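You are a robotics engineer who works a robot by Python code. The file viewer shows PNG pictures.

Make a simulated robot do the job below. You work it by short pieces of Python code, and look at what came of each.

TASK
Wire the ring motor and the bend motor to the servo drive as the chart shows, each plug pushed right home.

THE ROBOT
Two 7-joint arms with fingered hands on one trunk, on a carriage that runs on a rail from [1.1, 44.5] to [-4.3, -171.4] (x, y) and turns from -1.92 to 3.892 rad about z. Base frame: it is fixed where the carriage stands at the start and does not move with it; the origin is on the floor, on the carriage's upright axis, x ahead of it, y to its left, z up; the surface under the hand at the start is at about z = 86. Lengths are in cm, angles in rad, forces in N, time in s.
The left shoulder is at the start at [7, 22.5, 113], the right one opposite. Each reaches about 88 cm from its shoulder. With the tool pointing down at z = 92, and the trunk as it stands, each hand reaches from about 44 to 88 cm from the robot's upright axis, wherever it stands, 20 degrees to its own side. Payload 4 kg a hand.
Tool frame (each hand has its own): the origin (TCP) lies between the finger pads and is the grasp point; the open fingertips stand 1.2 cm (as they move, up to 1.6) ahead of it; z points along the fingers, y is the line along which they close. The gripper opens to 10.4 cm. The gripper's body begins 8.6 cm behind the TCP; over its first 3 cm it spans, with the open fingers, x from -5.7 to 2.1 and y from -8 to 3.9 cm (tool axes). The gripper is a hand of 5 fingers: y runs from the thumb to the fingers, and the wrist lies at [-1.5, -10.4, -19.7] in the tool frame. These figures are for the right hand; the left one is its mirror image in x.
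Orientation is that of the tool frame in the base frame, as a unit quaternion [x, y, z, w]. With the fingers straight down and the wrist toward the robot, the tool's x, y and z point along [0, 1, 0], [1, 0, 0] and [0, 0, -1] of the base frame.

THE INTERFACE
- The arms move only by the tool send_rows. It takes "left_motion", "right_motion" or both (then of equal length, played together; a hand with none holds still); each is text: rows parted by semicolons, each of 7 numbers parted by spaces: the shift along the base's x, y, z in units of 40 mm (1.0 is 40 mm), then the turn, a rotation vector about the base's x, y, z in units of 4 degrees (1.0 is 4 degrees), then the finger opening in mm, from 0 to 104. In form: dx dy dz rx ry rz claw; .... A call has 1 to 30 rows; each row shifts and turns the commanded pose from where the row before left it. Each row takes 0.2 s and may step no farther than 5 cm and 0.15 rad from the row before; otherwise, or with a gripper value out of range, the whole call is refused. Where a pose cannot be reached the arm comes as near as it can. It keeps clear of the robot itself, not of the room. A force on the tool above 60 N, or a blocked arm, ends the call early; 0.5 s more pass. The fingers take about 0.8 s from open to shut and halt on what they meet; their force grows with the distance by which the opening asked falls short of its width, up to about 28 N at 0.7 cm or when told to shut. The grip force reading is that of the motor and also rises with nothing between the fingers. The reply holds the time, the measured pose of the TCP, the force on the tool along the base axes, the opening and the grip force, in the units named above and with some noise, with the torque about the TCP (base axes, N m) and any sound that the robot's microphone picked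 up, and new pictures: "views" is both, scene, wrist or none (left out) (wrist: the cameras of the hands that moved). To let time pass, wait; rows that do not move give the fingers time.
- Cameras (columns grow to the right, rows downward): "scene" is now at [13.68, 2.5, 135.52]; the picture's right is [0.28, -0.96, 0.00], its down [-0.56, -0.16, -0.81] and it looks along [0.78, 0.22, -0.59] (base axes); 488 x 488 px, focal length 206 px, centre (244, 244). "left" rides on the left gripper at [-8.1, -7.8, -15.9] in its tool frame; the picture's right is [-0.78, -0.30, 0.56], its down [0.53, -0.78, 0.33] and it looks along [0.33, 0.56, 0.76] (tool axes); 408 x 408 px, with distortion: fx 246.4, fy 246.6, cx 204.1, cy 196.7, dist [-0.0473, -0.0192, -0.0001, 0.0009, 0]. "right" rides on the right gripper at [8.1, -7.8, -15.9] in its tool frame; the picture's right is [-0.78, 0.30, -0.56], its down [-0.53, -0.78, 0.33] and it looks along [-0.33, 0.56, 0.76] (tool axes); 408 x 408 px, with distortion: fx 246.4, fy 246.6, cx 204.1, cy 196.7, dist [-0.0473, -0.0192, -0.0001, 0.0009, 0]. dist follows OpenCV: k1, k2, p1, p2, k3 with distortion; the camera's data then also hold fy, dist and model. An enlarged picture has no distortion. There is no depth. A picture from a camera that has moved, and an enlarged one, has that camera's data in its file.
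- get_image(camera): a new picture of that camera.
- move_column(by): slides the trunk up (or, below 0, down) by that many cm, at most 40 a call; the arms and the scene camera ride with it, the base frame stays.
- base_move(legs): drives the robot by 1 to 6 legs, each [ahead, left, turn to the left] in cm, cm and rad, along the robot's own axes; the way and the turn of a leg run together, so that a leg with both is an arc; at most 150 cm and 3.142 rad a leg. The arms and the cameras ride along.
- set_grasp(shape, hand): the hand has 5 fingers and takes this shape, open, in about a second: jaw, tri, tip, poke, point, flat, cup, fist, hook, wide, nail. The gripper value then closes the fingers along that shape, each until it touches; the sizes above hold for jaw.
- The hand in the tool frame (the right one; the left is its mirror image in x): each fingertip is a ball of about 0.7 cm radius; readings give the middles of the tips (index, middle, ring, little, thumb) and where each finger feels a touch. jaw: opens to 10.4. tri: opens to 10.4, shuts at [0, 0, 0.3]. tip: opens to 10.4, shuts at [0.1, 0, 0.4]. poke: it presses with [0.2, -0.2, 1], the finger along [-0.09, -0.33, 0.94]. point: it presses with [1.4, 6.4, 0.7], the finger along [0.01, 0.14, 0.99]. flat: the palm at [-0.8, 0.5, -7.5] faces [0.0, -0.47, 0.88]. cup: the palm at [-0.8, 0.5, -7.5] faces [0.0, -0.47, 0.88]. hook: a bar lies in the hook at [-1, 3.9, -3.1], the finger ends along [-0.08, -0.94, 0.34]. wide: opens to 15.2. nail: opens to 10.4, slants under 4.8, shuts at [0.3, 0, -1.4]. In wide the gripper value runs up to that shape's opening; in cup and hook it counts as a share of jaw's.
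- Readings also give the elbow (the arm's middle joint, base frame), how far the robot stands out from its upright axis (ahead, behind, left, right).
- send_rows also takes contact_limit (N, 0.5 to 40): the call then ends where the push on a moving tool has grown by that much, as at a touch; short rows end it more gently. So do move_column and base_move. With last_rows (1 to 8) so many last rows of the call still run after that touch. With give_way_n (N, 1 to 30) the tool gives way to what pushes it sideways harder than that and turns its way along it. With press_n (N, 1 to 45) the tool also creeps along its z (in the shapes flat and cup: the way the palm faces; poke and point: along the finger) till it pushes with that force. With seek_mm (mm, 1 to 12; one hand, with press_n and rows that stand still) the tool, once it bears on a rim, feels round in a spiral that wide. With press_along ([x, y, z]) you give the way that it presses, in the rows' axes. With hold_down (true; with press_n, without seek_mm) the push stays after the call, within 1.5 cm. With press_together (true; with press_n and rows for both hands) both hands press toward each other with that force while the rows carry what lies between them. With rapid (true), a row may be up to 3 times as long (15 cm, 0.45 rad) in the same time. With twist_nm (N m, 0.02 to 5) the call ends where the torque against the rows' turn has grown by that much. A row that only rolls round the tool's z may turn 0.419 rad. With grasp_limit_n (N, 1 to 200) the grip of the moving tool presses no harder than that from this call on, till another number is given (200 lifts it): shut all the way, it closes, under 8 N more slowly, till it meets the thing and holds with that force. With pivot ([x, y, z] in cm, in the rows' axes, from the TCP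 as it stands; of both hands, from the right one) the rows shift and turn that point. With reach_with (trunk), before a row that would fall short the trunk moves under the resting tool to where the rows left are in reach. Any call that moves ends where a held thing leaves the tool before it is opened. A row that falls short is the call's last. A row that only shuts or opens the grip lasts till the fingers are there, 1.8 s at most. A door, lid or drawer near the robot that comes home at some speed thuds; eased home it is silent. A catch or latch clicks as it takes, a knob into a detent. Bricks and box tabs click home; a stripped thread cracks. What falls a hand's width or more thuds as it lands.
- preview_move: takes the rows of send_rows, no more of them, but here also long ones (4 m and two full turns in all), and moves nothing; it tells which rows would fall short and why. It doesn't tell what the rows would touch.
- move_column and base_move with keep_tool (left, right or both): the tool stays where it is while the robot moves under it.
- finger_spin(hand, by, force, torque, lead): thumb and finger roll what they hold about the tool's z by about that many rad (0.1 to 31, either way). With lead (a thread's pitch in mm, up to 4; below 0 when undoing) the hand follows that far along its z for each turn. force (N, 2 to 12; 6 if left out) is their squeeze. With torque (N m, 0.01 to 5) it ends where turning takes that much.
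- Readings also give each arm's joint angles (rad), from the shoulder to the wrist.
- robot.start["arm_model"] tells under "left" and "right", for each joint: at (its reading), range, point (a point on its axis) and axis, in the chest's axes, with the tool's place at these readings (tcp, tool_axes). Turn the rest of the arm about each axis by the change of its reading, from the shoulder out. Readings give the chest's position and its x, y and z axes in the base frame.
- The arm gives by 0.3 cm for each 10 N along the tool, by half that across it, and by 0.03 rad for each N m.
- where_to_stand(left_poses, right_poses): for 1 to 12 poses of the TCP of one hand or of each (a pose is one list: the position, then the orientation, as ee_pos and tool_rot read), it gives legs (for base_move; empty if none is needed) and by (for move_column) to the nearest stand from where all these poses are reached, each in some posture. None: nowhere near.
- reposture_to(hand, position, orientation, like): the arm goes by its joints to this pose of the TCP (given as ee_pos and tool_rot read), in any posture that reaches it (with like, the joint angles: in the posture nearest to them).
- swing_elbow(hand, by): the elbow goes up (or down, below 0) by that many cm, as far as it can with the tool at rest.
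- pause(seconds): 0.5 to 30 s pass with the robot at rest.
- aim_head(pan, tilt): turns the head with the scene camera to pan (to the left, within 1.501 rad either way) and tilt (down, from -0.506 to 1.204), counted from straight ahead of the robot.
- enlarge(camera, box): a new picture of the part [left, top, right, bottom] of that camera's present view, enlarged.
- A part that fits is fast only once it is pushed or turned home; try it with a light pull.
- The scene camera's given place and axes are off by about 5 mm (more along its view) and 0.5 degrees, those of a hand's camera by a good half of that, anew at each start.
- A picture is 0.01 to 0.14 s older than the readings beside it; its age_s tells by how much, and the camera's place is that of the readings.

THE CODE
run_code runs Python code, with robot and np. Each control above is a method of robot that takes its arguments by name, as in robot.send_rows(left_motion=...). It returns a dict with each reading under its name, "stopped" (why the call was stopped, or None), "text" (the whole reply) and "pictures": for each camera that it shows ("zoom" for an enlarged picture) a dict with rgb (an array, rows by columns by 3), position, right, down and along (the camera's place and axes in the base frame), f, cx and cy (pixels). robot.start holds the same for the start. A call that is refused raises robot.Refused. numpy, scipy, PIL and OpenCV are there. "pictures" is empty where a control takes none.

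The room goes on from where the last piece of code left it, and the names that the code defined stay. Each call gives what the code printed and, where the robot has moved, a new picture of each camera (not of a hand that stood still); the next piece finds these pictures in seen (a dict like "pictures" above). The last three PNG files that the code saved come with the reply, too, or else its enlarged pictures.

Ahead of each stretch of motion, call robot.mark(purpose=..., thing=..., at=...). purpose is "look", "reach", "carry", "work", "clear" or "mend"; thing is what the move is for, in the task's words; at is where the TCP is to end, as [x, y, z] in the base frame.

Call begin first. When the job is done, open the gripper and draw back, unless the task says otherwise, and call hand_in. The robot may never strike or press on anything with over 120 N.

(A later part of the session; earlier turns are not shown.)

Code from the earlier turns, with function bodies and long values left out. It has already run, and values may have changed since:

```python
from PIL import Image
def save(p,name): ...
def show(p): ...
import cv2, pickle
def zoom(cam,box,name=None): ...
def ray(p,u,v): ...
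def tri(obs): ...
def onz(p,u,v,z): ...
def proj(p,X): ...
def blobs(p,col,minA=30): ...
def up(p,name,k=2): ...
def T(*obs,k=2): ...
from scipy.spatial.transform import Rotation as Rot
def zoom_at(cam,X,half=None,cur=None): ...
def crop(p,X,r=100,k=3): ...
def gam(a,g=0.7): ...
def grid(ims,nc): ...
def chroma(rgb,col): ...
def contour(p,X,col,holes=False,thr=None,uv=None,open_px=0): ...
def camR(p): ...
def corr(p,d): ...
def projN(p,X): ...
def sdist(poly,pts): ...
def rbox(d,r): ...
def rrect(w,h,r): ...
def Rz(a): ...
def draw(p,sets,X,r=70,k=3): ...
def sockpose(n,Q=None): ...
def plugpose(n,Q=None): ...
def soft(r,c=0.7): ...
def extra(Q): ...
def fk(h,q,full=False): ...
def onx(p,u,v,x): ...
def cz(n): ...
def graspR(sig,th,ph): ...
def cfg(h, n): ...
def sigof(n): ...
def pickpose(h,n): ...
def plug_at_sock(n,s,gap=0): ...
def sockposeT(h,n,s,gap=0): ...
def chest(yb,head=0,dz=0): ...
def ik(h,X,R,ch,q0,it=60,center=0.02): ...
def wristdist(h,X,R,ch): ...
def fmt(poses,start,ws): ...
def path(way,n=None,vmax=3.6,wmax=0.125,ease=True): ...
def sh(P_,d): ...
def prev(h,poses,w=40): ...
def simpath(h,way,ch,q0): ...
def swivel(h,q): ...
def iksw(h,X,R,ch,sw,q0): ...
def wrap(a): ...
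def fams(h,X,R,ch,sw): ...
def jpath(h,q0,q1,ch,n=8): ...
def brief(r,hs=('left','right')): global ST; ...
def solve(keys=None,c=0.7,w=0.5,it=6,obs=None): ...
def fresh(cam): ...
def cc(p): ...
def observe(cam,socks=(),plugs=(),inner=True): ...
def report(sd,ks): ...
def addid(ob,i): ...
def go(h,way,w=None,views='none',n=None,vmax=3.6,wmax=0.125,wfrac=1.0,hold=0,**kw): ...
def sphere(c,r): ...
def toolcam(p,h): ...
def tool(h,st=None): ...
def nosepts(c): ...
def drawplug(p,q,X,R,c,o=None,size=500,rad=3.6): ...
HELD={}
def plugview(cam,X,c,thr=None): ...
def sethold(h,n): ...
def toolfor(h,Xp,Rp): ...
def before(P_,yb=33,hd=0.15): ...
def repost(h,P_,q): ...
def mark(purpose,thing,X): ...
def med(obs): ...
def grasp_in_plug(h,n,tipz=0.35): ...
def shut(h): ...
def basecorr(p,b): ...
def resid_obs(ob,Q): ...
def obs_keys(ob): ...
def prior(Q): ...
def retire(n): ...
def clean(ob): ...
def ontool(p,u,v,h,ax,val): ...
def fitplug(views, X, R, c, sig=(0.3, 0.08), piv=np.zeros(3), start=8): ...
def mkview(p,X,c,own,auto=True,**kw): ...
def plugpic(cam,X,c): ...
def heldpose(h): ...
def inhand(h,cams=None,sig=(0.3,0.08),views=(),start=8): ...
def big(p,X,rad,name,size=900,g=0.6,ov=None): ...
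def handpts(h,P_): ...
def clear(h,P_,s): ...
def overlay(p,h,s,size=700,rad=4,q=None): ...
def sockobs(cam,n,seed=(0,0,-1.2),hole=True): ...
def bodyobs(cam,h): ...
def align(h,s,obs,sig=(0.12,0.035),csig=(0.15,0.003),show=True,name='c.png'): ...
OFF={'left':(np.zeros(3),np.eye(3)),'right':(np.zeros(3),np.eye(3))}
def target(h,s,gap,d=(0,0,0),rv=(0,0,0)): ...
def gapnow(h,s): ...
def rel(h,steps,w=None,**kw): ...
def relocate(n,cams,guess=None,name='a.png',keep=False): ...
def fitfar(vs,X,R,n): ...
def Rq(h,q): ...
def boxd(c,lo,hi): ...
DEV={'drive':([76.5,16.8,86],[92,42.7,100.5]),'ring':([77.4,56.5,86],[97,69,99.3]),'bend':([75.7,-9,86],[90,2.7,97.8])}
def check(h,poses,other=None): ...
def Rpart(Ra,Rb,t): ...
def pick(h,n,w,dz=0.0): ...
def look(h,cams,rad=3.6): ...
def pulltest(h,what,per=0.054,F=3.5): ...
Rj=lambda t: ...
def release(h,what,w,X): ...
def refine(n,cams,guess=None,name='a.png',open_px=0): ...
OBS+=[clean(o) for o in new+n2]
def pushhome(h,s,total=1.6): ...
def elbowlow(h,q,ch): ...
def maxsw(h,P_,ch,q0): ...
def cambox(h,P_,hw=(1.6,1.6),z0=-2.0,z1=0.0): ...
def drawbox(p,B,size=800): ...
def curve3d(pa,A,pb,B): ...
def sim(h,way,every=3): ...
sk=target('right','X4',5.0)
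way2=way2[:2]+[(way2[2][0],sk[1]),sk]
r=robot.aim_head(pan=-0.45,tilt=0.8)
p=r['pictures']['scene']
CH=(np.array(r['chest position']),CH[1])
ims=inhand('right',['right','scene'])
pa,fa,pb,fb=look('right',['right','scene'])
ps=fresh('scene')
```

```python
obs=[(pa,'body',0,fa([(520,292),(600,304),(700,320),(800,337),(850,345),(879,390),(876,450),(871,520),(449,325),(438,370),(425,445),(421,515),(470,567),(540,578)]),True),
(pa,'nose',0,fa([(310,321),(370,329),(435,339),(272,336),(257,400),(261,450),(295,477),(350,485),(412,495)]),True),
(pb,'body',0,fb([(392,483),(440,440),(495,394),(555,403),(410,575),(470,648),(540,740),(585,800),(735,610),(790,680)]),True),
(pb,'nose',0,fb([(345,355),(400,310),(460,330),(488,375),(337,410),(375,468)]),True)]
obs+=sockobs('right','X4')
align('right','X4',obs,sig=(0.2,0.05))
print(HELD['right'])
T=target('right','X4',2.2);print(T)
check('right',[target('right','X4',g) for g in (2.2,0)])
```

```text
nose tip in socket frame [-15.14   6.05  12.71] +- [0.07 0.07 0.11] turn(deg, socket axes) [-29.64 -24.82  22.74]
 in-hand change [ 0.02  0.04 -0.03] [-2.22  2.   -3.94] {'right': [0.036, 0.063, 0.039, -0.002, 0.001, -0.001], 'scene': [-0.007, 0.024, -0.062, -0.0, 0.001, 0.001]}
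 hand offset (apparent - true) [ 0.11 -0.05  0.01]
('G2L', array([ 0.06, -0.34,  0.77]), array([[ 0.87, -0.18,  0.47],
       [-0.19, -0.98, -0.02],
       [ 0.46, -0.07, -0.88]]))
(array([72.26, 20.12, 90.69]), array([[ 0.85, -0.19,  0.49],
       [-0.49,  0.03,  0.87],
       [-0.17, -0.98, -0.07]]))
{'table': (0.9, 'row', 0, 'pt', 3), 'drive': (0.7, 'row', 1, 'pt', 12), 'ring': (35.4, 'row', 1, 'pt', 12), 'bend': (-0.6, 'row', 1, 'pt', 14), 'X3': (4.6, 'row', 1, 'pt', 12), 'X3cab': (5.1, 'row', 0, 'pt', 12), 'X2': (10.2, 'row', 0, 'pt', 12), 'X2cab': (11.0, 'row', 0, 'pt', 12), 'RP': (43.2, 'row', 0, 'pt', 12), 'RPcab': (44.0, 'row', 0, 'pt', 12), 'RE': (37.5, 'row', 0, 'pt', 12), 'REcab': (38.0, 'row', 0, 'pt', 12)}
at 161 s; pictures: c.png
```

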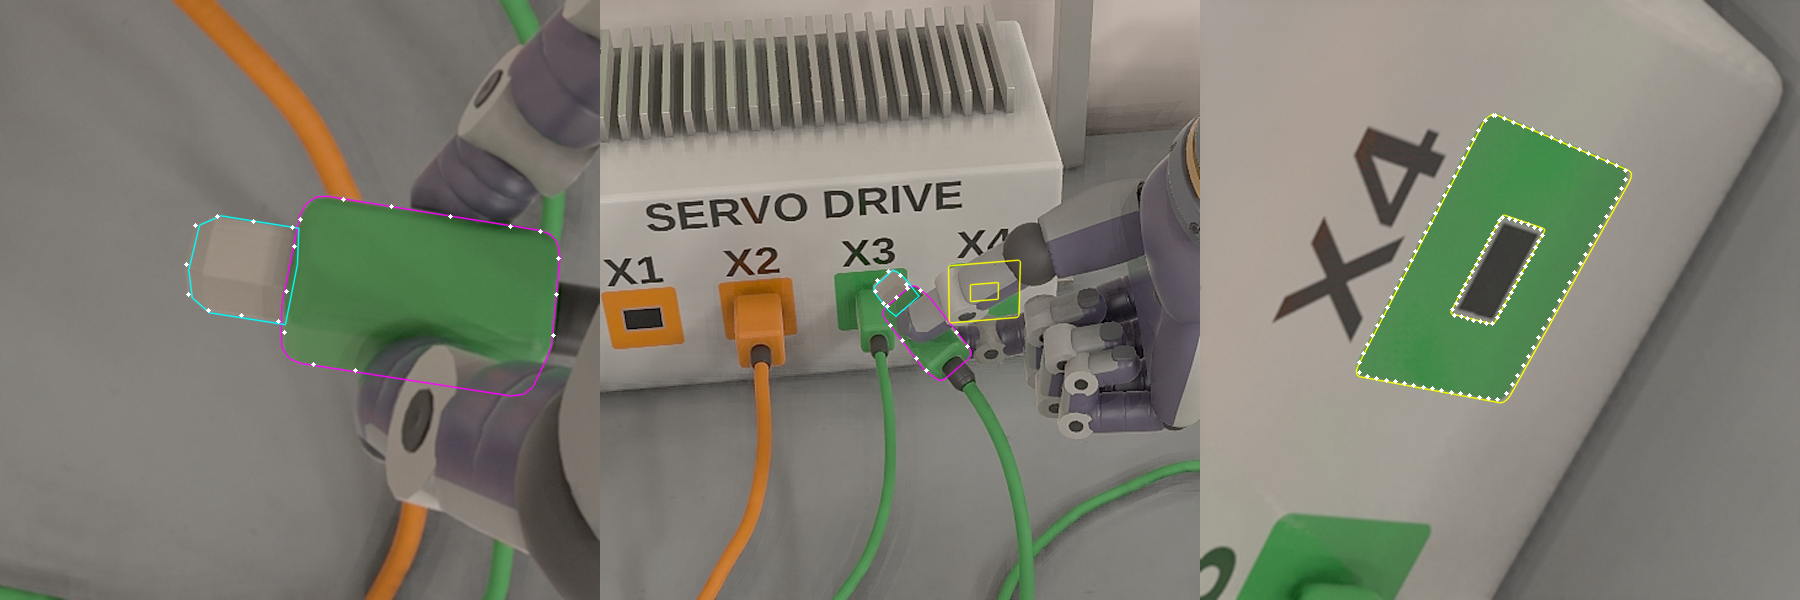

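```python
for g in (2.2,0):
    T=target('right','X4',g);c,r_=handpts('right',T);print(g,np.c_[c,r_])
Xt,Rt=tool('right');cam=Xt+Rt@[8.1,-7.8,-15.9]
fresh('scene');z=zoom_at('scene',cam,20);up(z,'a.png',2);pz=z
print(proj(cc(z),cam),z['f']/np.linalg.norm(cam-z['position']),z['rgb'].shape)
z2=zoom_at('scene',np.array([78,-3,95]),41);up(z2,'b.png',2)
```

```text
2.2 [[72.21 20.5  89.39  0.72]
 [71.69 18.89 88.53  0.8 ]
 [70.8  16.57 87.82  0.8 ]
 [69.08 12.5  88.04  1.1 ]
 [69.48 17.39 88.81  0.8 ]
 [69.85 17.6  91.18  0.75]
 [67.32 13.4  88.39  1.1 ]
 [67.71 18.01 89.87  0.8 ]
 [65.47 14.38 89.18  1.1 ]
 [65.91 18.54 91.04  0.8 ]
 [66.53 17.53 92.93  0.75]
 [63.78 15.31 90.33  1.1 ]
 [72.68 20.34 92.15  0.95]
 [71.96 18.66 93.36  1.  ]
 [72.81  0.69 98.93  1.9 ]]
0 [[74.41 20.45 89.39  0.72]
 [73.89 18.83 88.53  0.8 ]
 [73.   16.52 87.82  0.8 ]
 [71.28 12.44 88.04  1.1 ]
 [71.68 17.34 88.81  0.8 ]
 [72.05 17.55 91.18  0.75]
 [69.52 13.34 88.39  1.1 ]
 [69.91 17.96 89.87  0.8 ]
 [67.67 14.33 89.18  1.1 ]
 [68.11 18.48 91.04  0.8 ]
 [68.73 17.48 92.93  0.75]
 [65.98 15.25 90.33  1.1 ]
 [74.88 20.29 92.15  0.95]
 [74.16 18.6  93.36  1.  ]
 [75.01  0.64 98.93  1.9 ]]
[250.13 248.55] 46.47511394545133 (488, 488, 3)
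at 161 s; pictures: a.png, b.png
```

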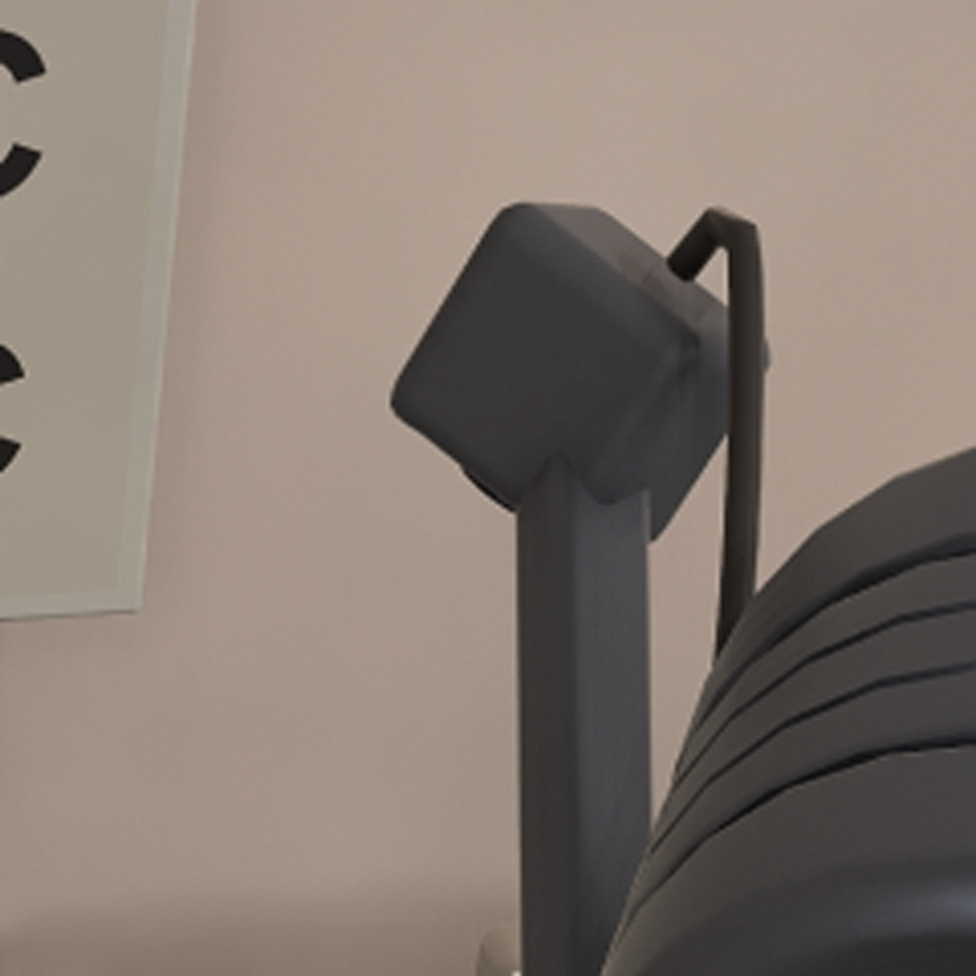

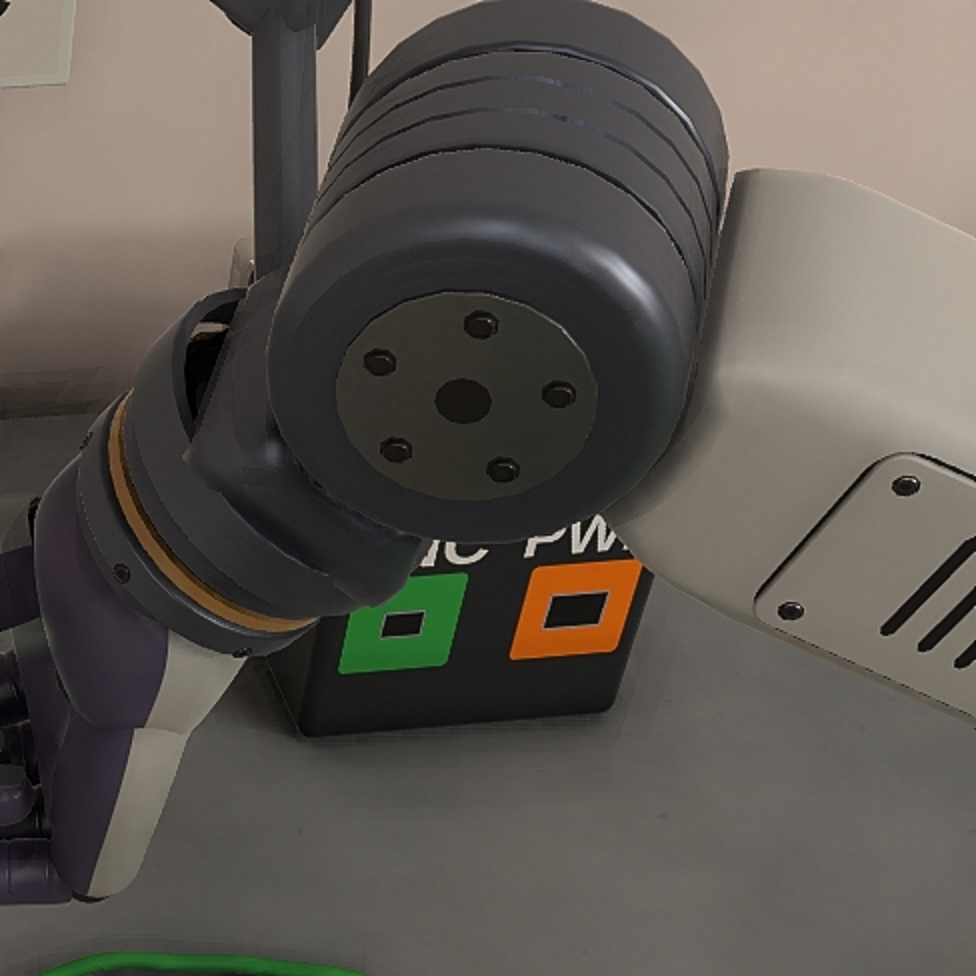

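```python
from scipy.optimize import least_squares
Rc=np.array([[-0.78,0.30,-0.56],[-0.53,-0.78,0.33],[-0.33,0.56,0.76]]).T;U,_,Vt=np.linalg.svd(Rc);Rc=U@Vt
sil=np.array([(500,213),(450,300),(398,388),(400,415),(455,458),(530,204),(595,207),(660,255),(720,302),(768,350),(720,445),(690,490),(655,540)])/2
def hous(x): return np.array([8.1,-7.8,-15.9])+(np.array([[a*x[0],b*x[1],c] for a in(-1,1) for b in(-1,1) for c in(-x[2],-x[3])]))@Rc.T
def f(x):
    P=projN(cc(pz),Xt+hous(x)@Rt.T)+x[4:6];return np.r_[sdist(P,sil),x[4:6]*0.3]
s=least_squares(f,[1.3,1.3,0.1,2.6,0,0]);print(s.x,np.round(s.fun,1))
HOUS=s.x[:4]
print([ (o[0],o[1],o[2]) for o in OBS if o[1] in('BE','BP')])
ims=[]
for o in OBS:
    if o[1]=='BE':
        p=o[3];q=cc(dict(p,cam=o[2]));im=np.ascontiguousarray(gam(cv2.resize(p['rgb'],(700,700),interpolation=cv2.INTER_CUBIC),0.6));k=700/p['rgb'].shape[0]
        lo,hi=DEV['bend'];pts=projN(q,np.array([[lo[0],lo[1],86],[lo[0],lo[1],hi[2]],[lo[0]+.3,hi[1],hi[2]],[lo[0]+.3,hi[1],86]]))*k
        cv2.polylines(im,[pts.astype(np.int32)],True,(255,0,255),1);ims.append(im)
Image.fromarray(grid(ims,3)).save('a.png')
```

```text
[1.18 1.05 0.29 2.39 2.19 1.32] [ 0.8 -0.2 -0.7  0.3 -0.3 -0.3  0.3 -0.   0.  -3.9  1.9  1.6  0.5  0.7  0.4]
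[('sock', 'BE', 'scene'), ('sock', 'BE', 'right'), ('sock', 'BP', 'scene'), ('sock', 'BE', 'left'), ('sock', 'BP', 'left'), ('sock', 'BP', 'left'), ('sock', 'BE', 'left'), ('sock', 'BP', 'left'), ('sock', 'BE', 'right'), ('sock', 'BP', 'right'), ('sock', 'BP', 'right'), ('sock', 'BE', 'right'), ('sock', 'BP', 'right')]
at 161 s; pictures: none, as the robot has not moved
```

```python
print(len(ims),[i.shape for i in ims]);g_=grid(ims,3);print(g_.shape)
Image.fromarray(g_).resize((g_.shape[1]*3//4,g_.shape[0]*3//4)).save('bendtop.png')
```

```text
6 [(700, 700, 3), (700, 700, 3), (700, 700, 3), (700, 700, 3), (700, 700, 3), (700, 700, 3)]
(1400, 2100, 3)
at 161 s; pictures: bendtop.png
```

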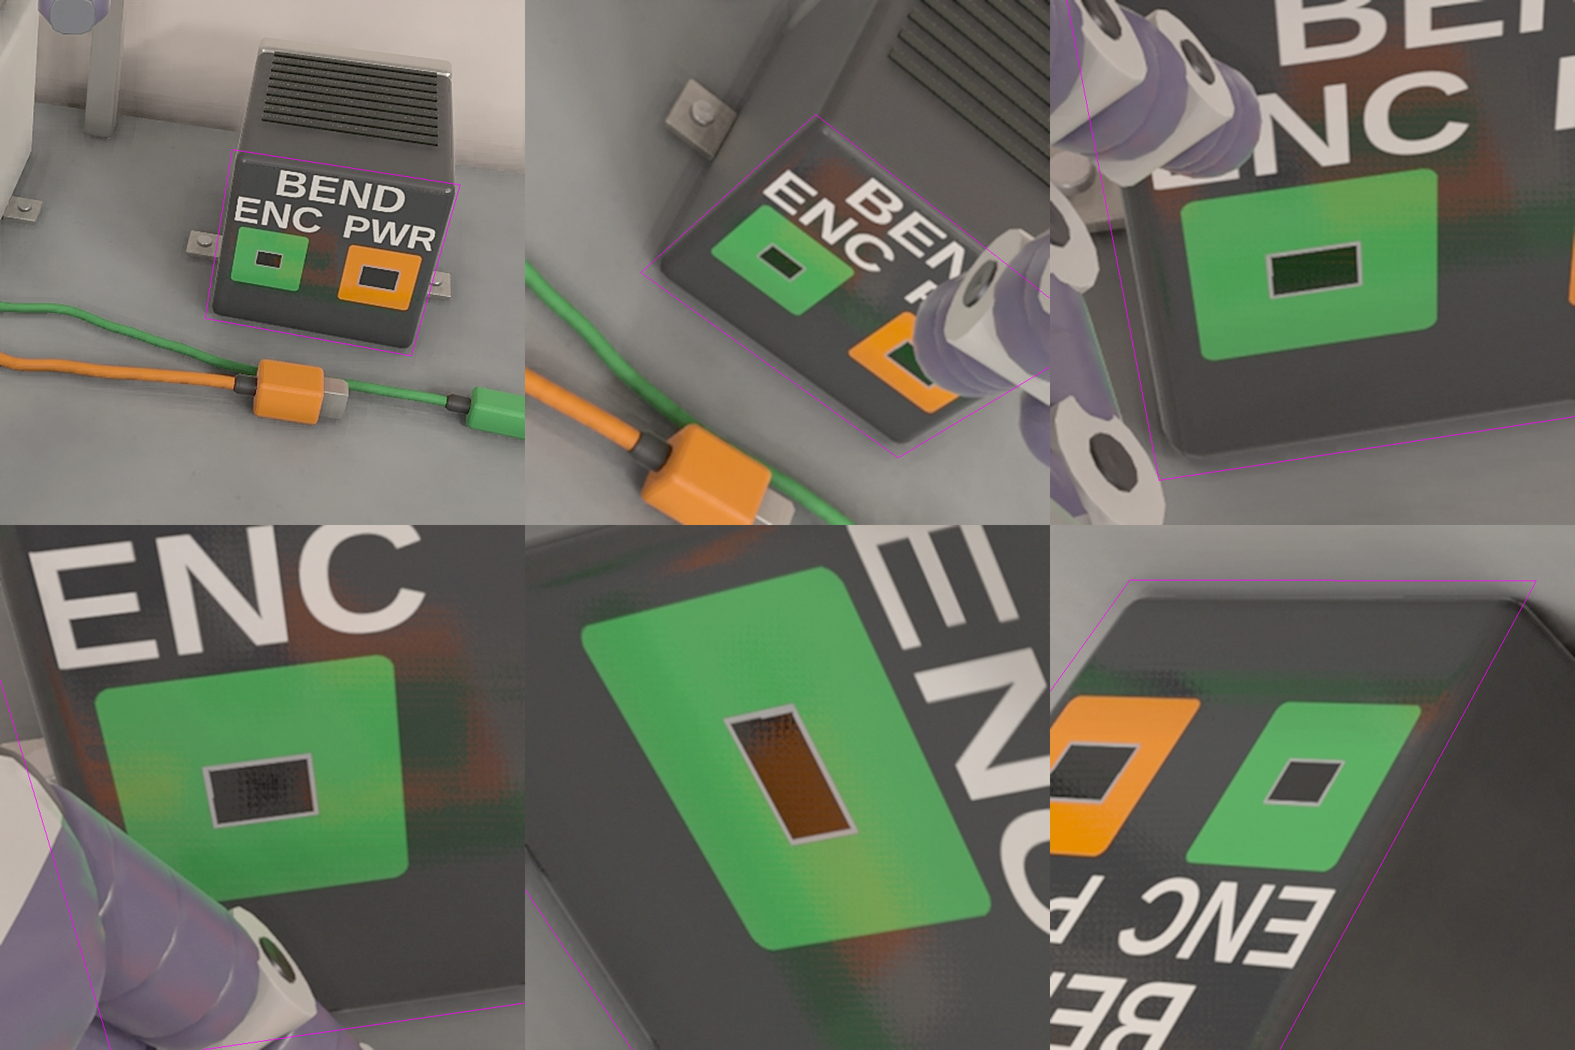

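```python
HOUS=np.array([1.25,1.15,0.25,2.5])
def houspts(T):
    g=np.linspace(-1,1,9);P=np.array([[a*HOUS[0],b*HOUS[1],-c] for a in g for b in g for c in np.linspace(HOUS[2],HOUS[3],9)])@Rc.T+[8.1,-7.8,-15.9]
    return T[0]+P@T[1].T
for rv in [(0,0,0),(-2,0,0),(0,0,-2),(-2,0,-2),(-3,0,-3),(-2,0,-4),(0,0,-5)]:
    for g in(0,-0.4):
        T=target('right','X4',g,rv=np.deg2rad(rv));P=houspts(T)
        print(rv,g,round(boxd(P,np.array([75.9,-9,86]),np.array([90,2.7,97.8])).min(),2),P.min(0),P.max(0))
```

```text
(0, 0, 0) 0 0.0 [73.64 -0.79 97.08] [ 76.49   2.56 100.5 ]
(0, 0, 0) -0.4 0.0 [74.04 -0.8  97.08] [ 76.89   2.55 100.5 ]
(-2, 0, 0) 0 0.18 [73.65 -0.52 97.76] [ 76.5    2.86 101.19]
(-2, 0, 0) -0.4 0.13 [74.05 -0.53 97.76] [ 76.9    2.85 101.19]
(0, 0, -2) 0 0.11 [72.97 -0.67 97.07] [ 75.79   2.61 100.5 ]
(0, 0, -2) -0.4 0.0 [73.37 -0.68 97.07] [ 76.18   2.6  100.5 ]
(-2, 0, -2) 0 0.26 [72.99 -0.4  97.75] [ 75.79   2.91 101.19]
(-2, 0, -2) -0.4 0.2 [73.39 -0.41 97.75] [ 76.19   2.9  101.19]
(-3, 0, -3) 0 0.72 [72.65 -0.18 98.09] [ 75.47   3.1  101.53]
(-3, 0, -3) -0.4 0.57 [73.05 -0.19 98.09] [ 75.87   3.09 101.53]
(-2, 0, -4) 0 0.81 [72.3  -0.25 97.75] [ 75.13   2.98 101.19]
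(-2, 0, -4) -0.4 0.44 [72.7  -0.26 97.75] [ 75.53   2.97 101.19]
(0, 0, -5) 0 1.12 [71.93 -0.43 97.07] [ 74.78   2.73 100.5 ]
(0, 0, -5) -0.4 0.72 [72.33 -0.44 97.07] [ 75.18   2.72 100.5 ]
at 161 s; pictures: none, as the robot has not moved
```

```python
rv=np.deg2rad([-1.5,0,-3])
T=target('right','X4',2.2,rv=rv);T5=target('right','X4',4.2,rv=rv)
way=[(np.array([65.5,21.0,95.]),T[1]),T5,T]
ps=path([tool('right')]+way,vmax=2.6);check('right',ps);prev('right',ps,0)
mark('carry','bend ENC cable (green) plug to X4',T[0])
r=go('right',way,vmax=2.6)
pa,fa,pb,fb=look('right',['right','scene'])
```

```text
{'table': (1.1, 'row', 10, 'pt', 2), 'drive': (2.9, 'row', 11, 'pt', 12), 'ring': (35.4, 'row', 11, 'pt', 12), 'bend': (2.4, 'row', 11, 'pt', 14), 'X3': (4.4, 'row', 11, 'pt', 12), 'X3cab': (4.6, 'row', 7, 'pt', 0), 'X2': (10.1, 'row', 11, 'pt', 12), 'X2cab': (10.5, 'row', 7, 'pt', 0), 'RP': (42.4, 'row', 0, 'pt', 12), 'RPcab': (41.4, 'row', 0, 'pt', 12), 'RE': (37.4, 'row', 11, 'pt', 12), 'REcab': (35.8, 'row', 0, 'pt', 12)}
right every row is in reach
right fingertips at the last pose, as now bent (base frame): [[72.3, 20.6, 89.8], [68.5, 15.7, 91.7], [66.6, 16.1, 92.2], [65.5, 16.3, 92.5], [72.5, 20.6, 92.5]]
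t 163.7 stopped: None | robot [0.95, 30.57, 0.301] chest [0.87, 30.64, 118.73] out [76.7, 84.6, 44.0, 216.1]
  right pos [72.22, 20.12, 90.87] F [-0.2, 0.2, -0.9] T [0.0, 0.05, 0.0] w 0.69 grip 13.0 q [0.597, 0.979, -0.613, 1.489, 1.635, -0.922, 2.595] elbow [34.8, -11.15, 103.07]
    tips [0.27, 1.04, 0.45] [-0.31, -1.58, 0.32]
  * right_touch [[0.11, 0.69, 0.4], None, None, None, [-0.17, -1.1, 0.39]]
  * right joints allow a turn about the tool's z of [1.571, -6.283]
  rows 12 err [ 0.11 -0.16  0.04] [0.002, 0.003, 0.006]
at 165 s; pictures: scene, right, a.png, b.png
```

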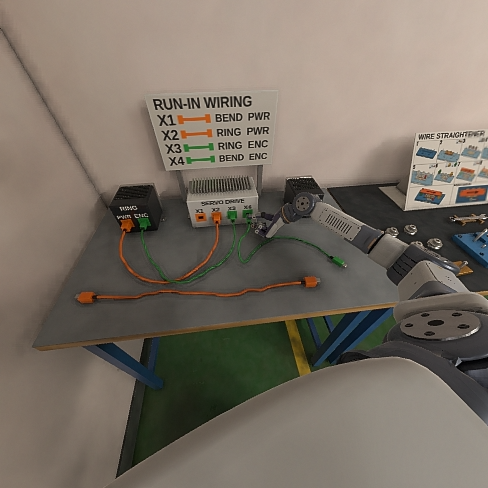

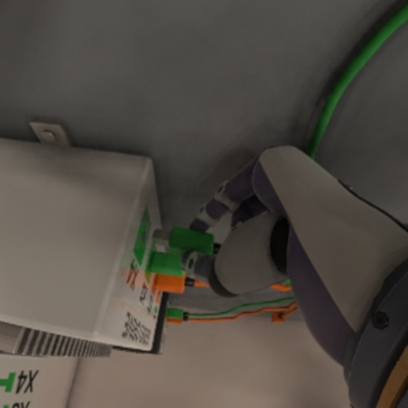

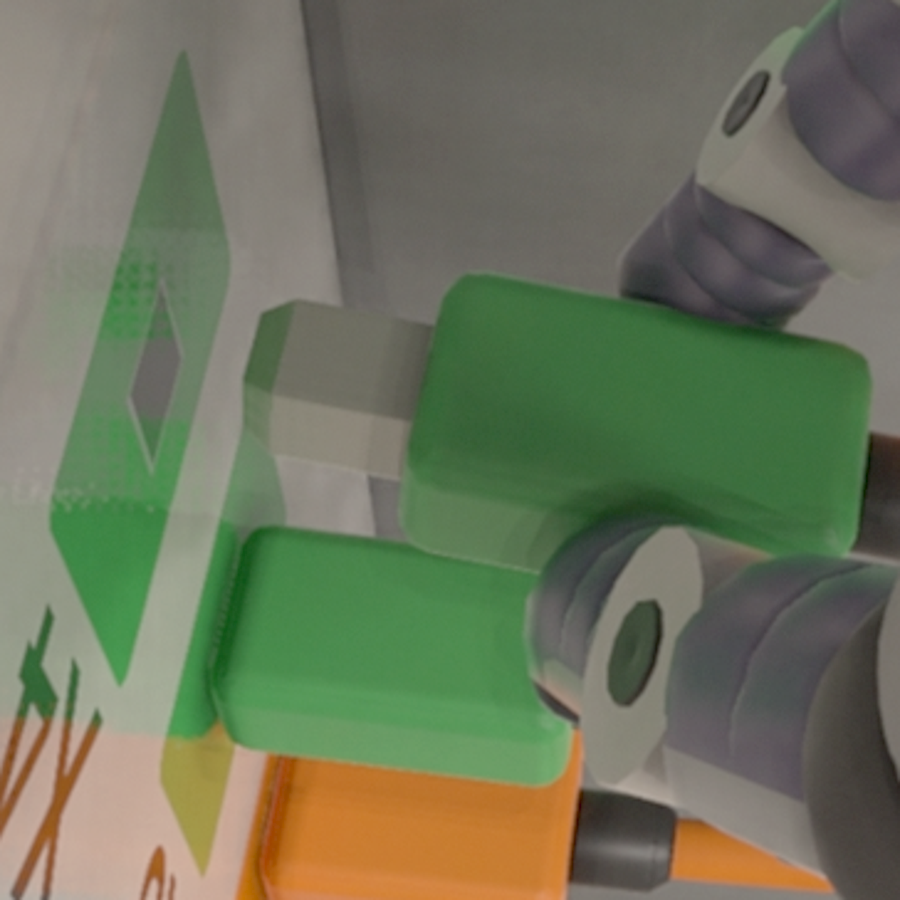

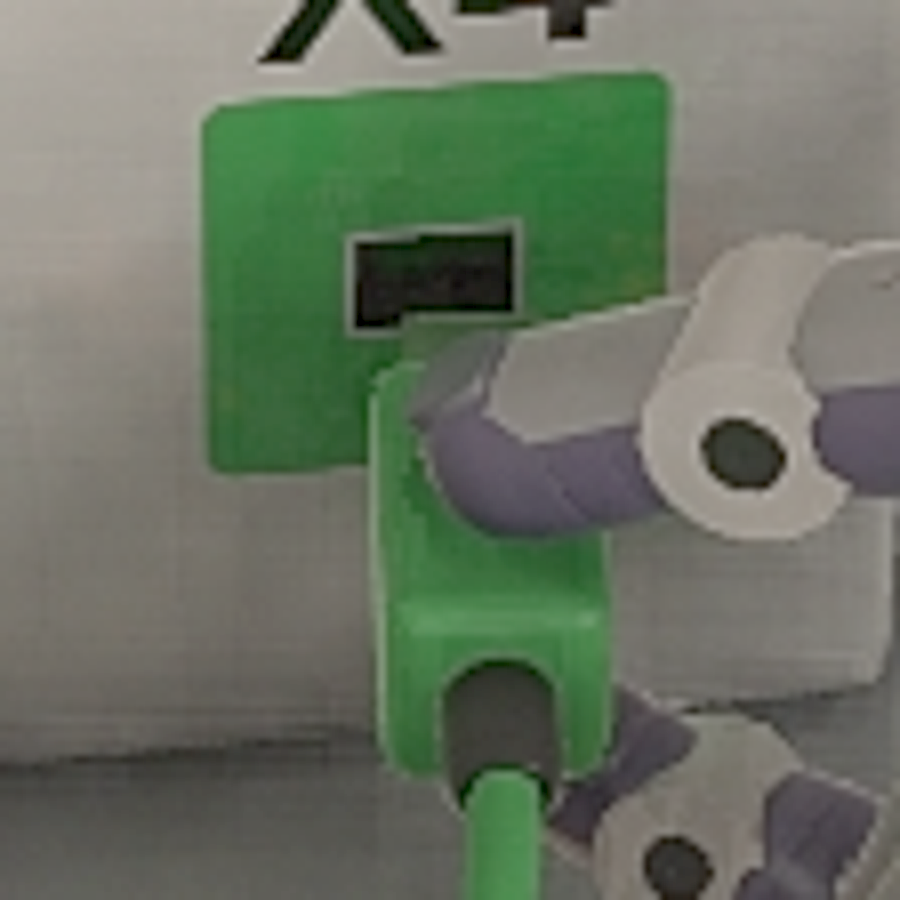

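```python
obs=[(pa,'body',0,fa([(510,277),(600,293),(700,312),(790,330),(840,342),(870,390),(866,450),(858,520),(439,310),(426,365),(408,440),(402,505),(450,557),(520,571)]),True),
(pa,'nose',0,fa([(305,300),(370,312),(428,324),(260,318),(245,380),(246,420),(280,456),(340,467),(395,477)]),True),
(pa,'sq','X4',fa([(165,115),(130,240),(95,370),(62,480),(70,570),(105,655),(135,630),(165,515),(200,380),(226,275),(218,200),(195,100)]),True),
(pa,'hole','X4',fa([(150,315),(135,370),(137,425),(160,450),(176,385),(174,320)]),True),
(pb,'body',0,fb([(370,420),(372,500),(376,600),(379,700),(420,778),(580,772),(613,720),(611,640),(608,560),(400,367)]),True),
(pb,'nose',0,fb([(403,335),(404,355),(440,317),(490,314)]),True),
(pb,'sq','X4',fb([(203,160),(205,300),(208,430),(270,101),(430,87),(600,74),(668,120),(668,250),(260,471),(340,467)]),True),
(pb,'hole','X4',fb([(346,260),(348,315),(380,230),(490,221),(522,245),(522,295),(375,337)]),True)]
align('right','X4',obs,sig=(0.15,0.04))
print(HELD['right'])
for rv in [(0,0,0),(-1.5,0,-3),(-1.5,0,-5),(0,0,-5)]:
    for g in(0.35,0,-0.4):
        T=target('right','X4',g,rv=np.deg2rad(rv));P=houspts(T)
        print(rv,g,round(boxd(P,np.array([75.9,-9,86]),np.array([90,2.7,97.8])).min(),2),P.min(0),P.max(0))
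```

```text
nose tip in socket frame [-0.85 -0.23 -0.05] +- [0.01 0.04 0.03] turn(deg, socket axes) [-2.57  1.1  -5.7 ]
 in-hand change [ 0.14 -0.07  0.01] [-1.17 -3.14 -0.9 ] {'right': [0.063, 0.142, 0.131, -0.002, 0.005, -0.001], 'scene': [0.031, 0.016, -0.03, -0.001, 0.0, -0.001]}
 hand offset (apparent - true) [ 0.18 -0.2  -0.05]
('G2L', array([ 0.2 , -0.3 ,  0.81]), array([[ 0.89, -0.17,  0.42],
       [-0.17, -0.98, -0.03],
       [ 0.42, -0.04, -0.91]]))
(0, 0, 0) 0.35 0.0 [74.06 -1.06 96.68] [ 77.06   2.37 100.14]
(0, 0, 0) 0 0.0 [74.41 -1.07 96.68] [ 77.41   2.37 100.14]
(0, 0, 0) -0.4 0.0 [74.81 -1.08 96.68] [ 77.81   2.36 100.14]
(-1.5, 0, -3) 0.35 0.0 [73.1  -0.72 97.19] [ 75.96   2.64 100.66]
(-1.5, 0, -3) 0 0.0 [73.45 -0.73 97.19] [ 76.31   2.63 100.66]
(-1.5, 0, -3) -0.4 0.0 [73.85 -0.74 97.19] [ 76.71   2.62 100.66]
(-1.5, 0, -5) 0.35 0.63 [72.42 -0.58 97.19] [ 75.27   2.7  100.65]
(-1.5, 0, -5) 0 0.28 [72.77 -0.59 97.19] [ 75.62   2.69 100.65]
(-1.5, 0, -5) -0.4 0.0 [73.17 -0.6  97.19] [ 76.02   2.68 100.65]
(0, 0, -5) 0.35 0.64 [72.4  -0.77 96.68] [ 75.26   2.48 100.13]
(0, 0, -5) 0 0.29 [72.75 -0.78 96.68] [ 75.61   2.47 100.13]
(0, 0, -5) -0.4 0.0 [73.15 -0.79 96.68] [ 76.01   2.46 100.13]
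at 165 s; pictures: c.png
```

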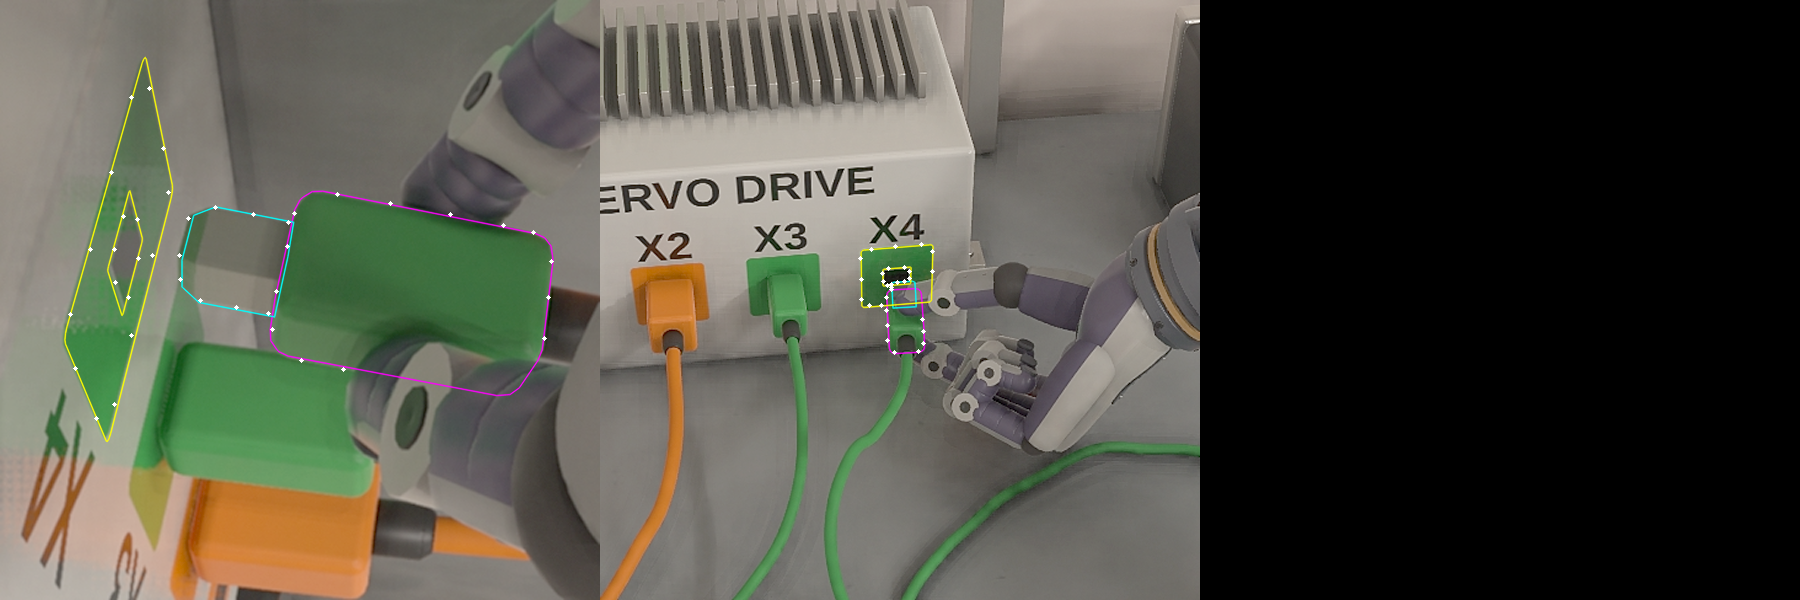

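```python
def targ2(h,s,gap,rv,back=0.4):
    X,R=plug_at_sock(HELD[h][0],s,gap);Rs=sockpose(s)[1];R2=Rot.from_rotvec(Rs@np.array(rv,float)).as_matrix()@R;X=X-R[:,0]*back+R2[:,0]*back
    return toolfor(h,X+OFF[h][0],OFF[h][1]@R2)
rv=np.deg2rad([-2.3,0,-5]);rv2=np.deg2rad([-2.3,0,-6.5])
way=[target('right','X4',1.6,rv=rv),target('right','X4',0.9,rv=rv),targ2('right','X4',0.35,rv2)]
for T in way: print(T[0],round(boxd(houspts(T),np.array([75.9,-9,86]),np.array([90,2.7,97.8])).min(),2))
mark('work','push green plug into X4',targ2('right','X4',0,rv2)[0])
r=go('right',way,n=8,contact_limit=8,hold=2);gapnow('right','X4')
pa,fa,pb,fb=look('right',['right','scene'])
```

```text
[72.79 20.22 90.7 ] 1.87
[73.49 20.2  90.7 ] 1.17
[74.01 19.96 90.71] 1.14
t 166.8 stopped: None | robot [0.95, 30.57, 0.301] chest [0.67, 30.72, 118.73] out [76.6, 84.6, 44.0, 216.1]
  right pos [73.79, 20.29, 90.76] F [-4.0, 0.8, -0.1] T [0.02, -0.01, 0.02] w 0.67 grip 28.3 q [0.625, 0.944, -0.616, 1.431, 1.62, -0.92, 2.571] elbow [35.17, -10.48, 103.12]
    tips [0.13, 1.08, 0.49] [-0.26, -1.54, 0.31]
  * left_mean force [0.18, 0.0, -0.16]
  * right_mean force [-3.42, 0.62, 0.41]
  * right_touch [[0.02, 0.64, 0.37], None, None, None, [-0.21, -1.13, 0.26]]
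  * right joints allow a turn about the tool's z of [1.571, -6.283]
  rows 10 err [-0.27  0.2   0.19] [0.0, 0.0, -0.0]
  nose tip (in, left, up) [ 0.55 -0.19  0.2 ]
at 167 s; pictures: scene, right, a.png, b.png
```

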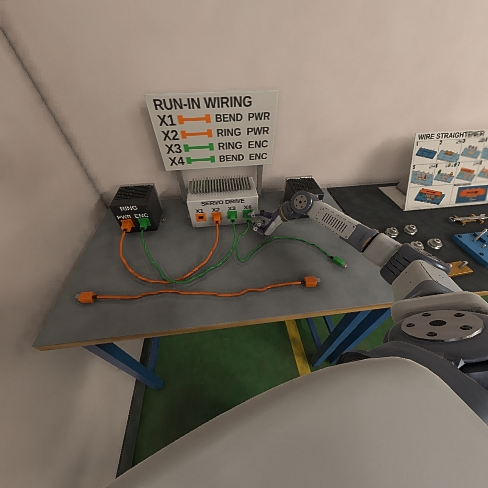

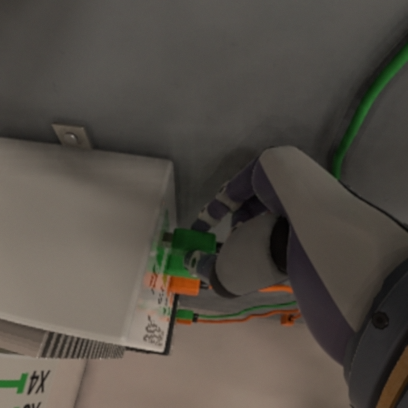

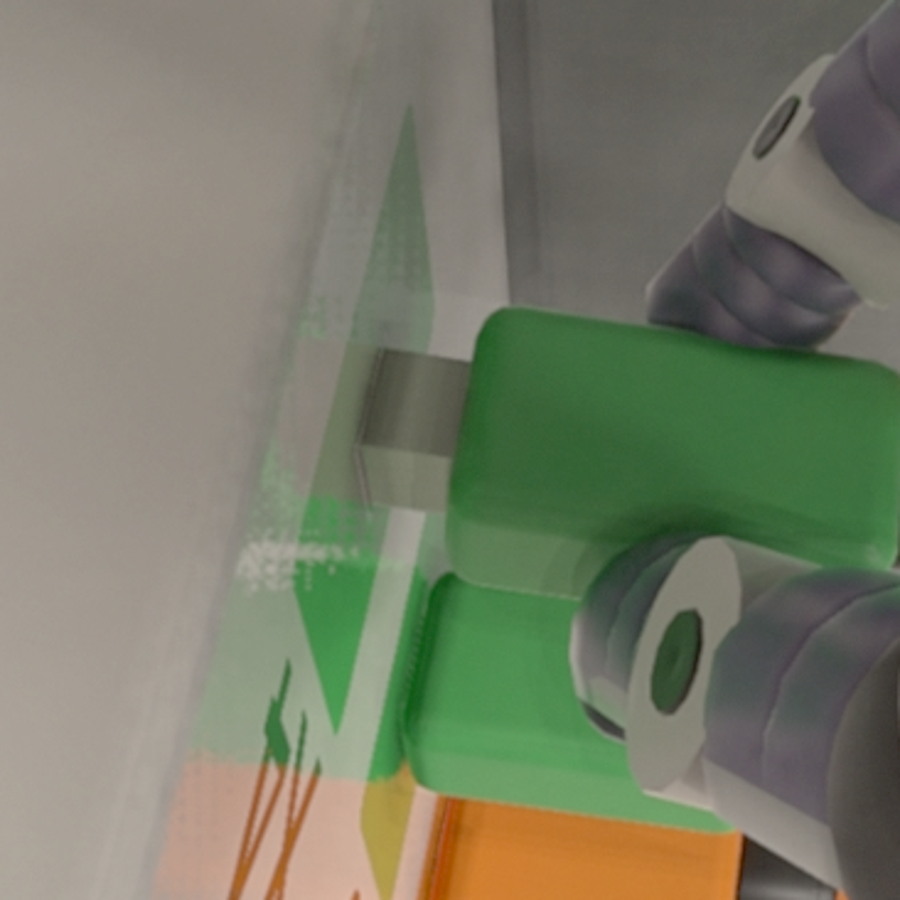

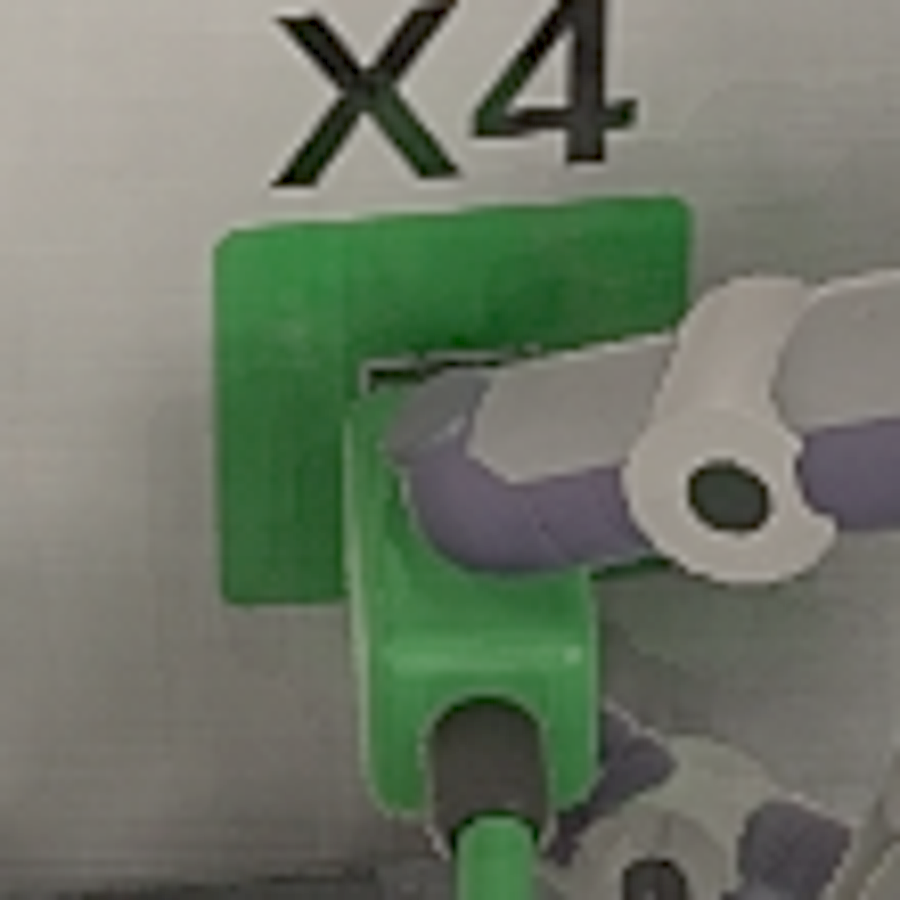

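```python
r=pushhome('right','X4',1.65)
print(round(boxd(houspts(tool('right')),np.array([75.9,-9,86]),np.array([90,2.7,97.8])).min(),2))
pa,fa,pb,fb=look('right',['right','scene'])
```

```text
t 168.8 stopped: None | robot [0.95, 30.57, 0.301] chest [0.44, 30.58, 118.84] out [76.3, 84.6, 44.1, 216.1]
  right pos [74.58, 20.13, 90.77] F [-19.1, -1.6, 1.6] T [0.1, 0.12, 0.12] w 0.68 grip 28.2 q [0.656, 0.916, -0.616, 1.37, 1.63, -0.955, 2.532] elbow [36.21, -9.4, 102.79]
    tips [0.09, 1.22, 0.58] [-0.81, -1.31, 0.07]
  * left_mean force [-0.26, 0.19, 0.25]
  * right_mean force [-18.7, -1.79, 1.17]
  * right_touch [[0.01, 0.81, 0.34], None, None, None, [-0.67, -0.81, 0.22]]
  * right joints allow a turn about the tool's z of [1.396, -3.665]
  nose tip (in, left, up) [ 1.67 -0.27  0.13]
0.16
at 169 s; pictures: scene, right, a.png, b.png
```

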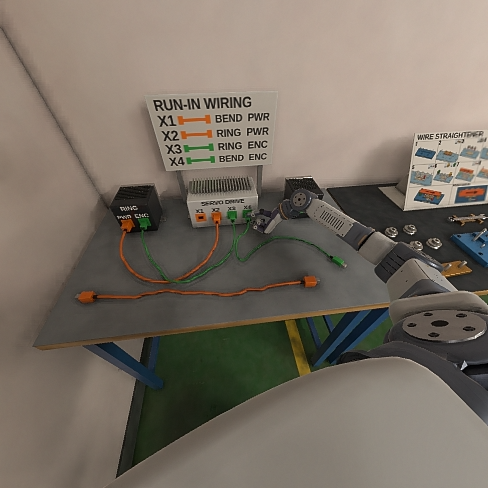

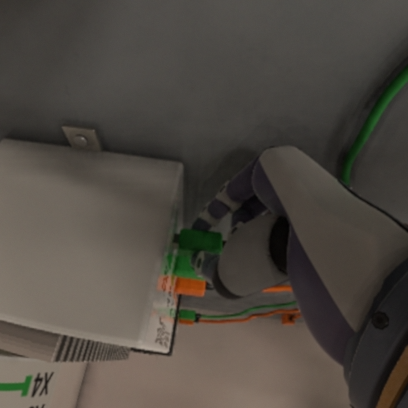

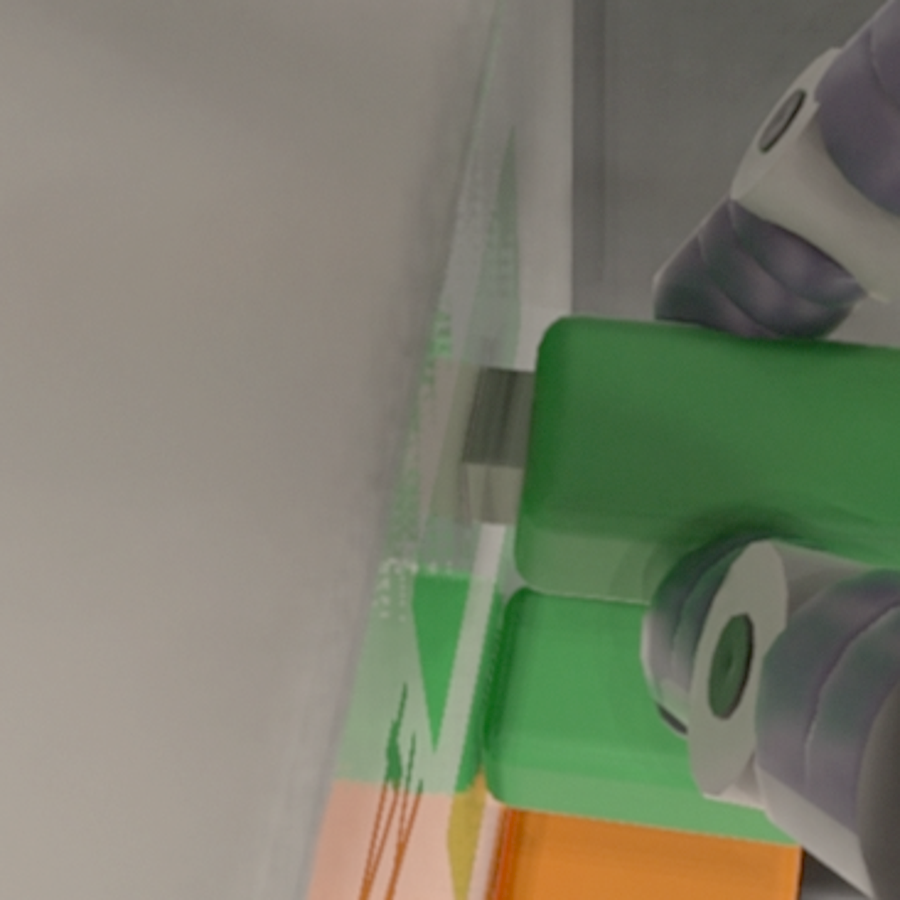

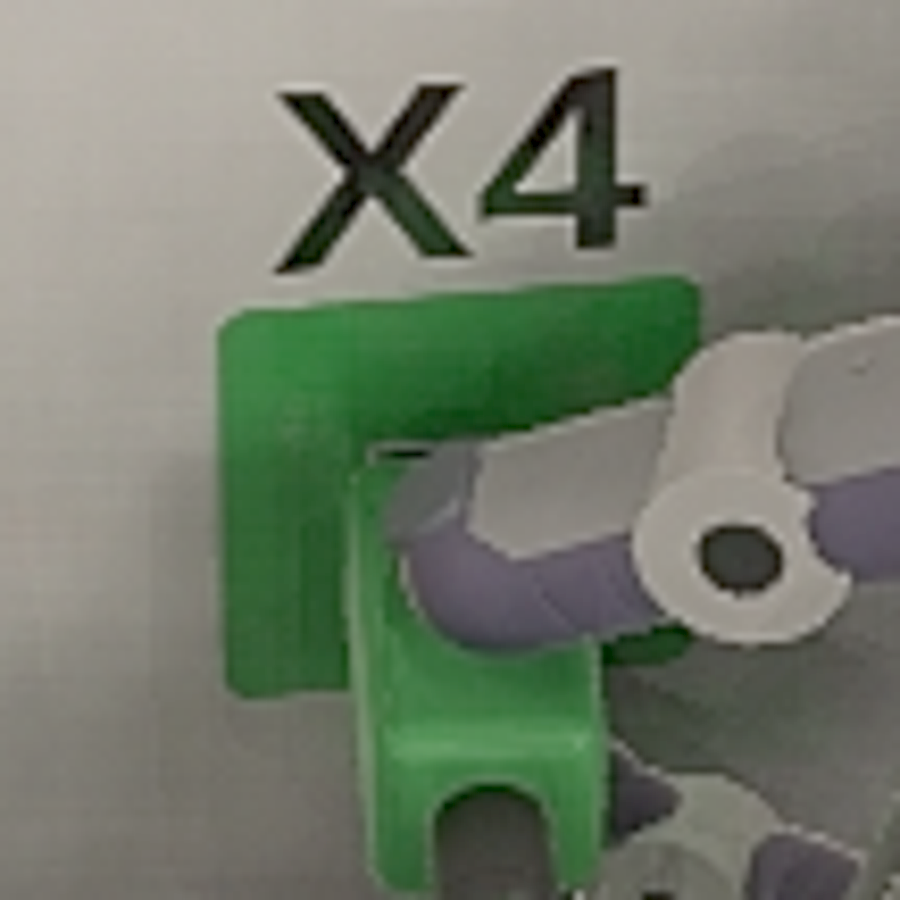

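```python
Rs=Rz(-0.025)
rows='; '.join(['%.4f %.4f 0 0 0 %.3f 0'%(*(Rs@np.array([dx,0.01,0])/4)[:2],a/4) for dx,a in [(0.08,-1.0),(0.12,-1.0),(0.14,-0.8),(0.14,-0.6),(0.12,-0.3),(0,0),(0,0)]])
r=robot.send_rows(right_motion=rows,contact_limit=9,views='none');brief(r,['right']);gapnow('right','X4')
print(round(boxd(houspts(tool('right')),np.array([75.9,-9,86]),np.array([90,2.7,97.8])).min(),2))
pa,fa,pb,fb=look('right',['right','scene'])
```

```text
t 170.4 stopped: None | robot [0.95, 30.57, 0.301] chest [0.31, 30.64, 118.79] out [76.2, 84.6, 44.1, 216.1]
  right pos [74.94, 20.17, 90.71] F [-23.5, -4.1, 3.2] T [0.19, 0.18, 0.16] w 0.64 grip 27.9 q [0.651, 0.918, -0.623, 1.393, 1.587, -0.915, 2.616] elbow [36.16, -9.44, 102.81]
    tips [0.09, 1.22, 0.58] [-1.06, -1.15, 0.06]
  * right_touch [[-0.02, 0.94, 0.43], None, None, None, [-1.03, -0.75, 0.1]]
  * right joints allow a turn about the tool's z of [1.571, -3.84]
  nose tip (in, left, up) [ 1.84 -0.56  0.15]
0.98
at 170 s; pictures: scene, right, a.png, b.png
```

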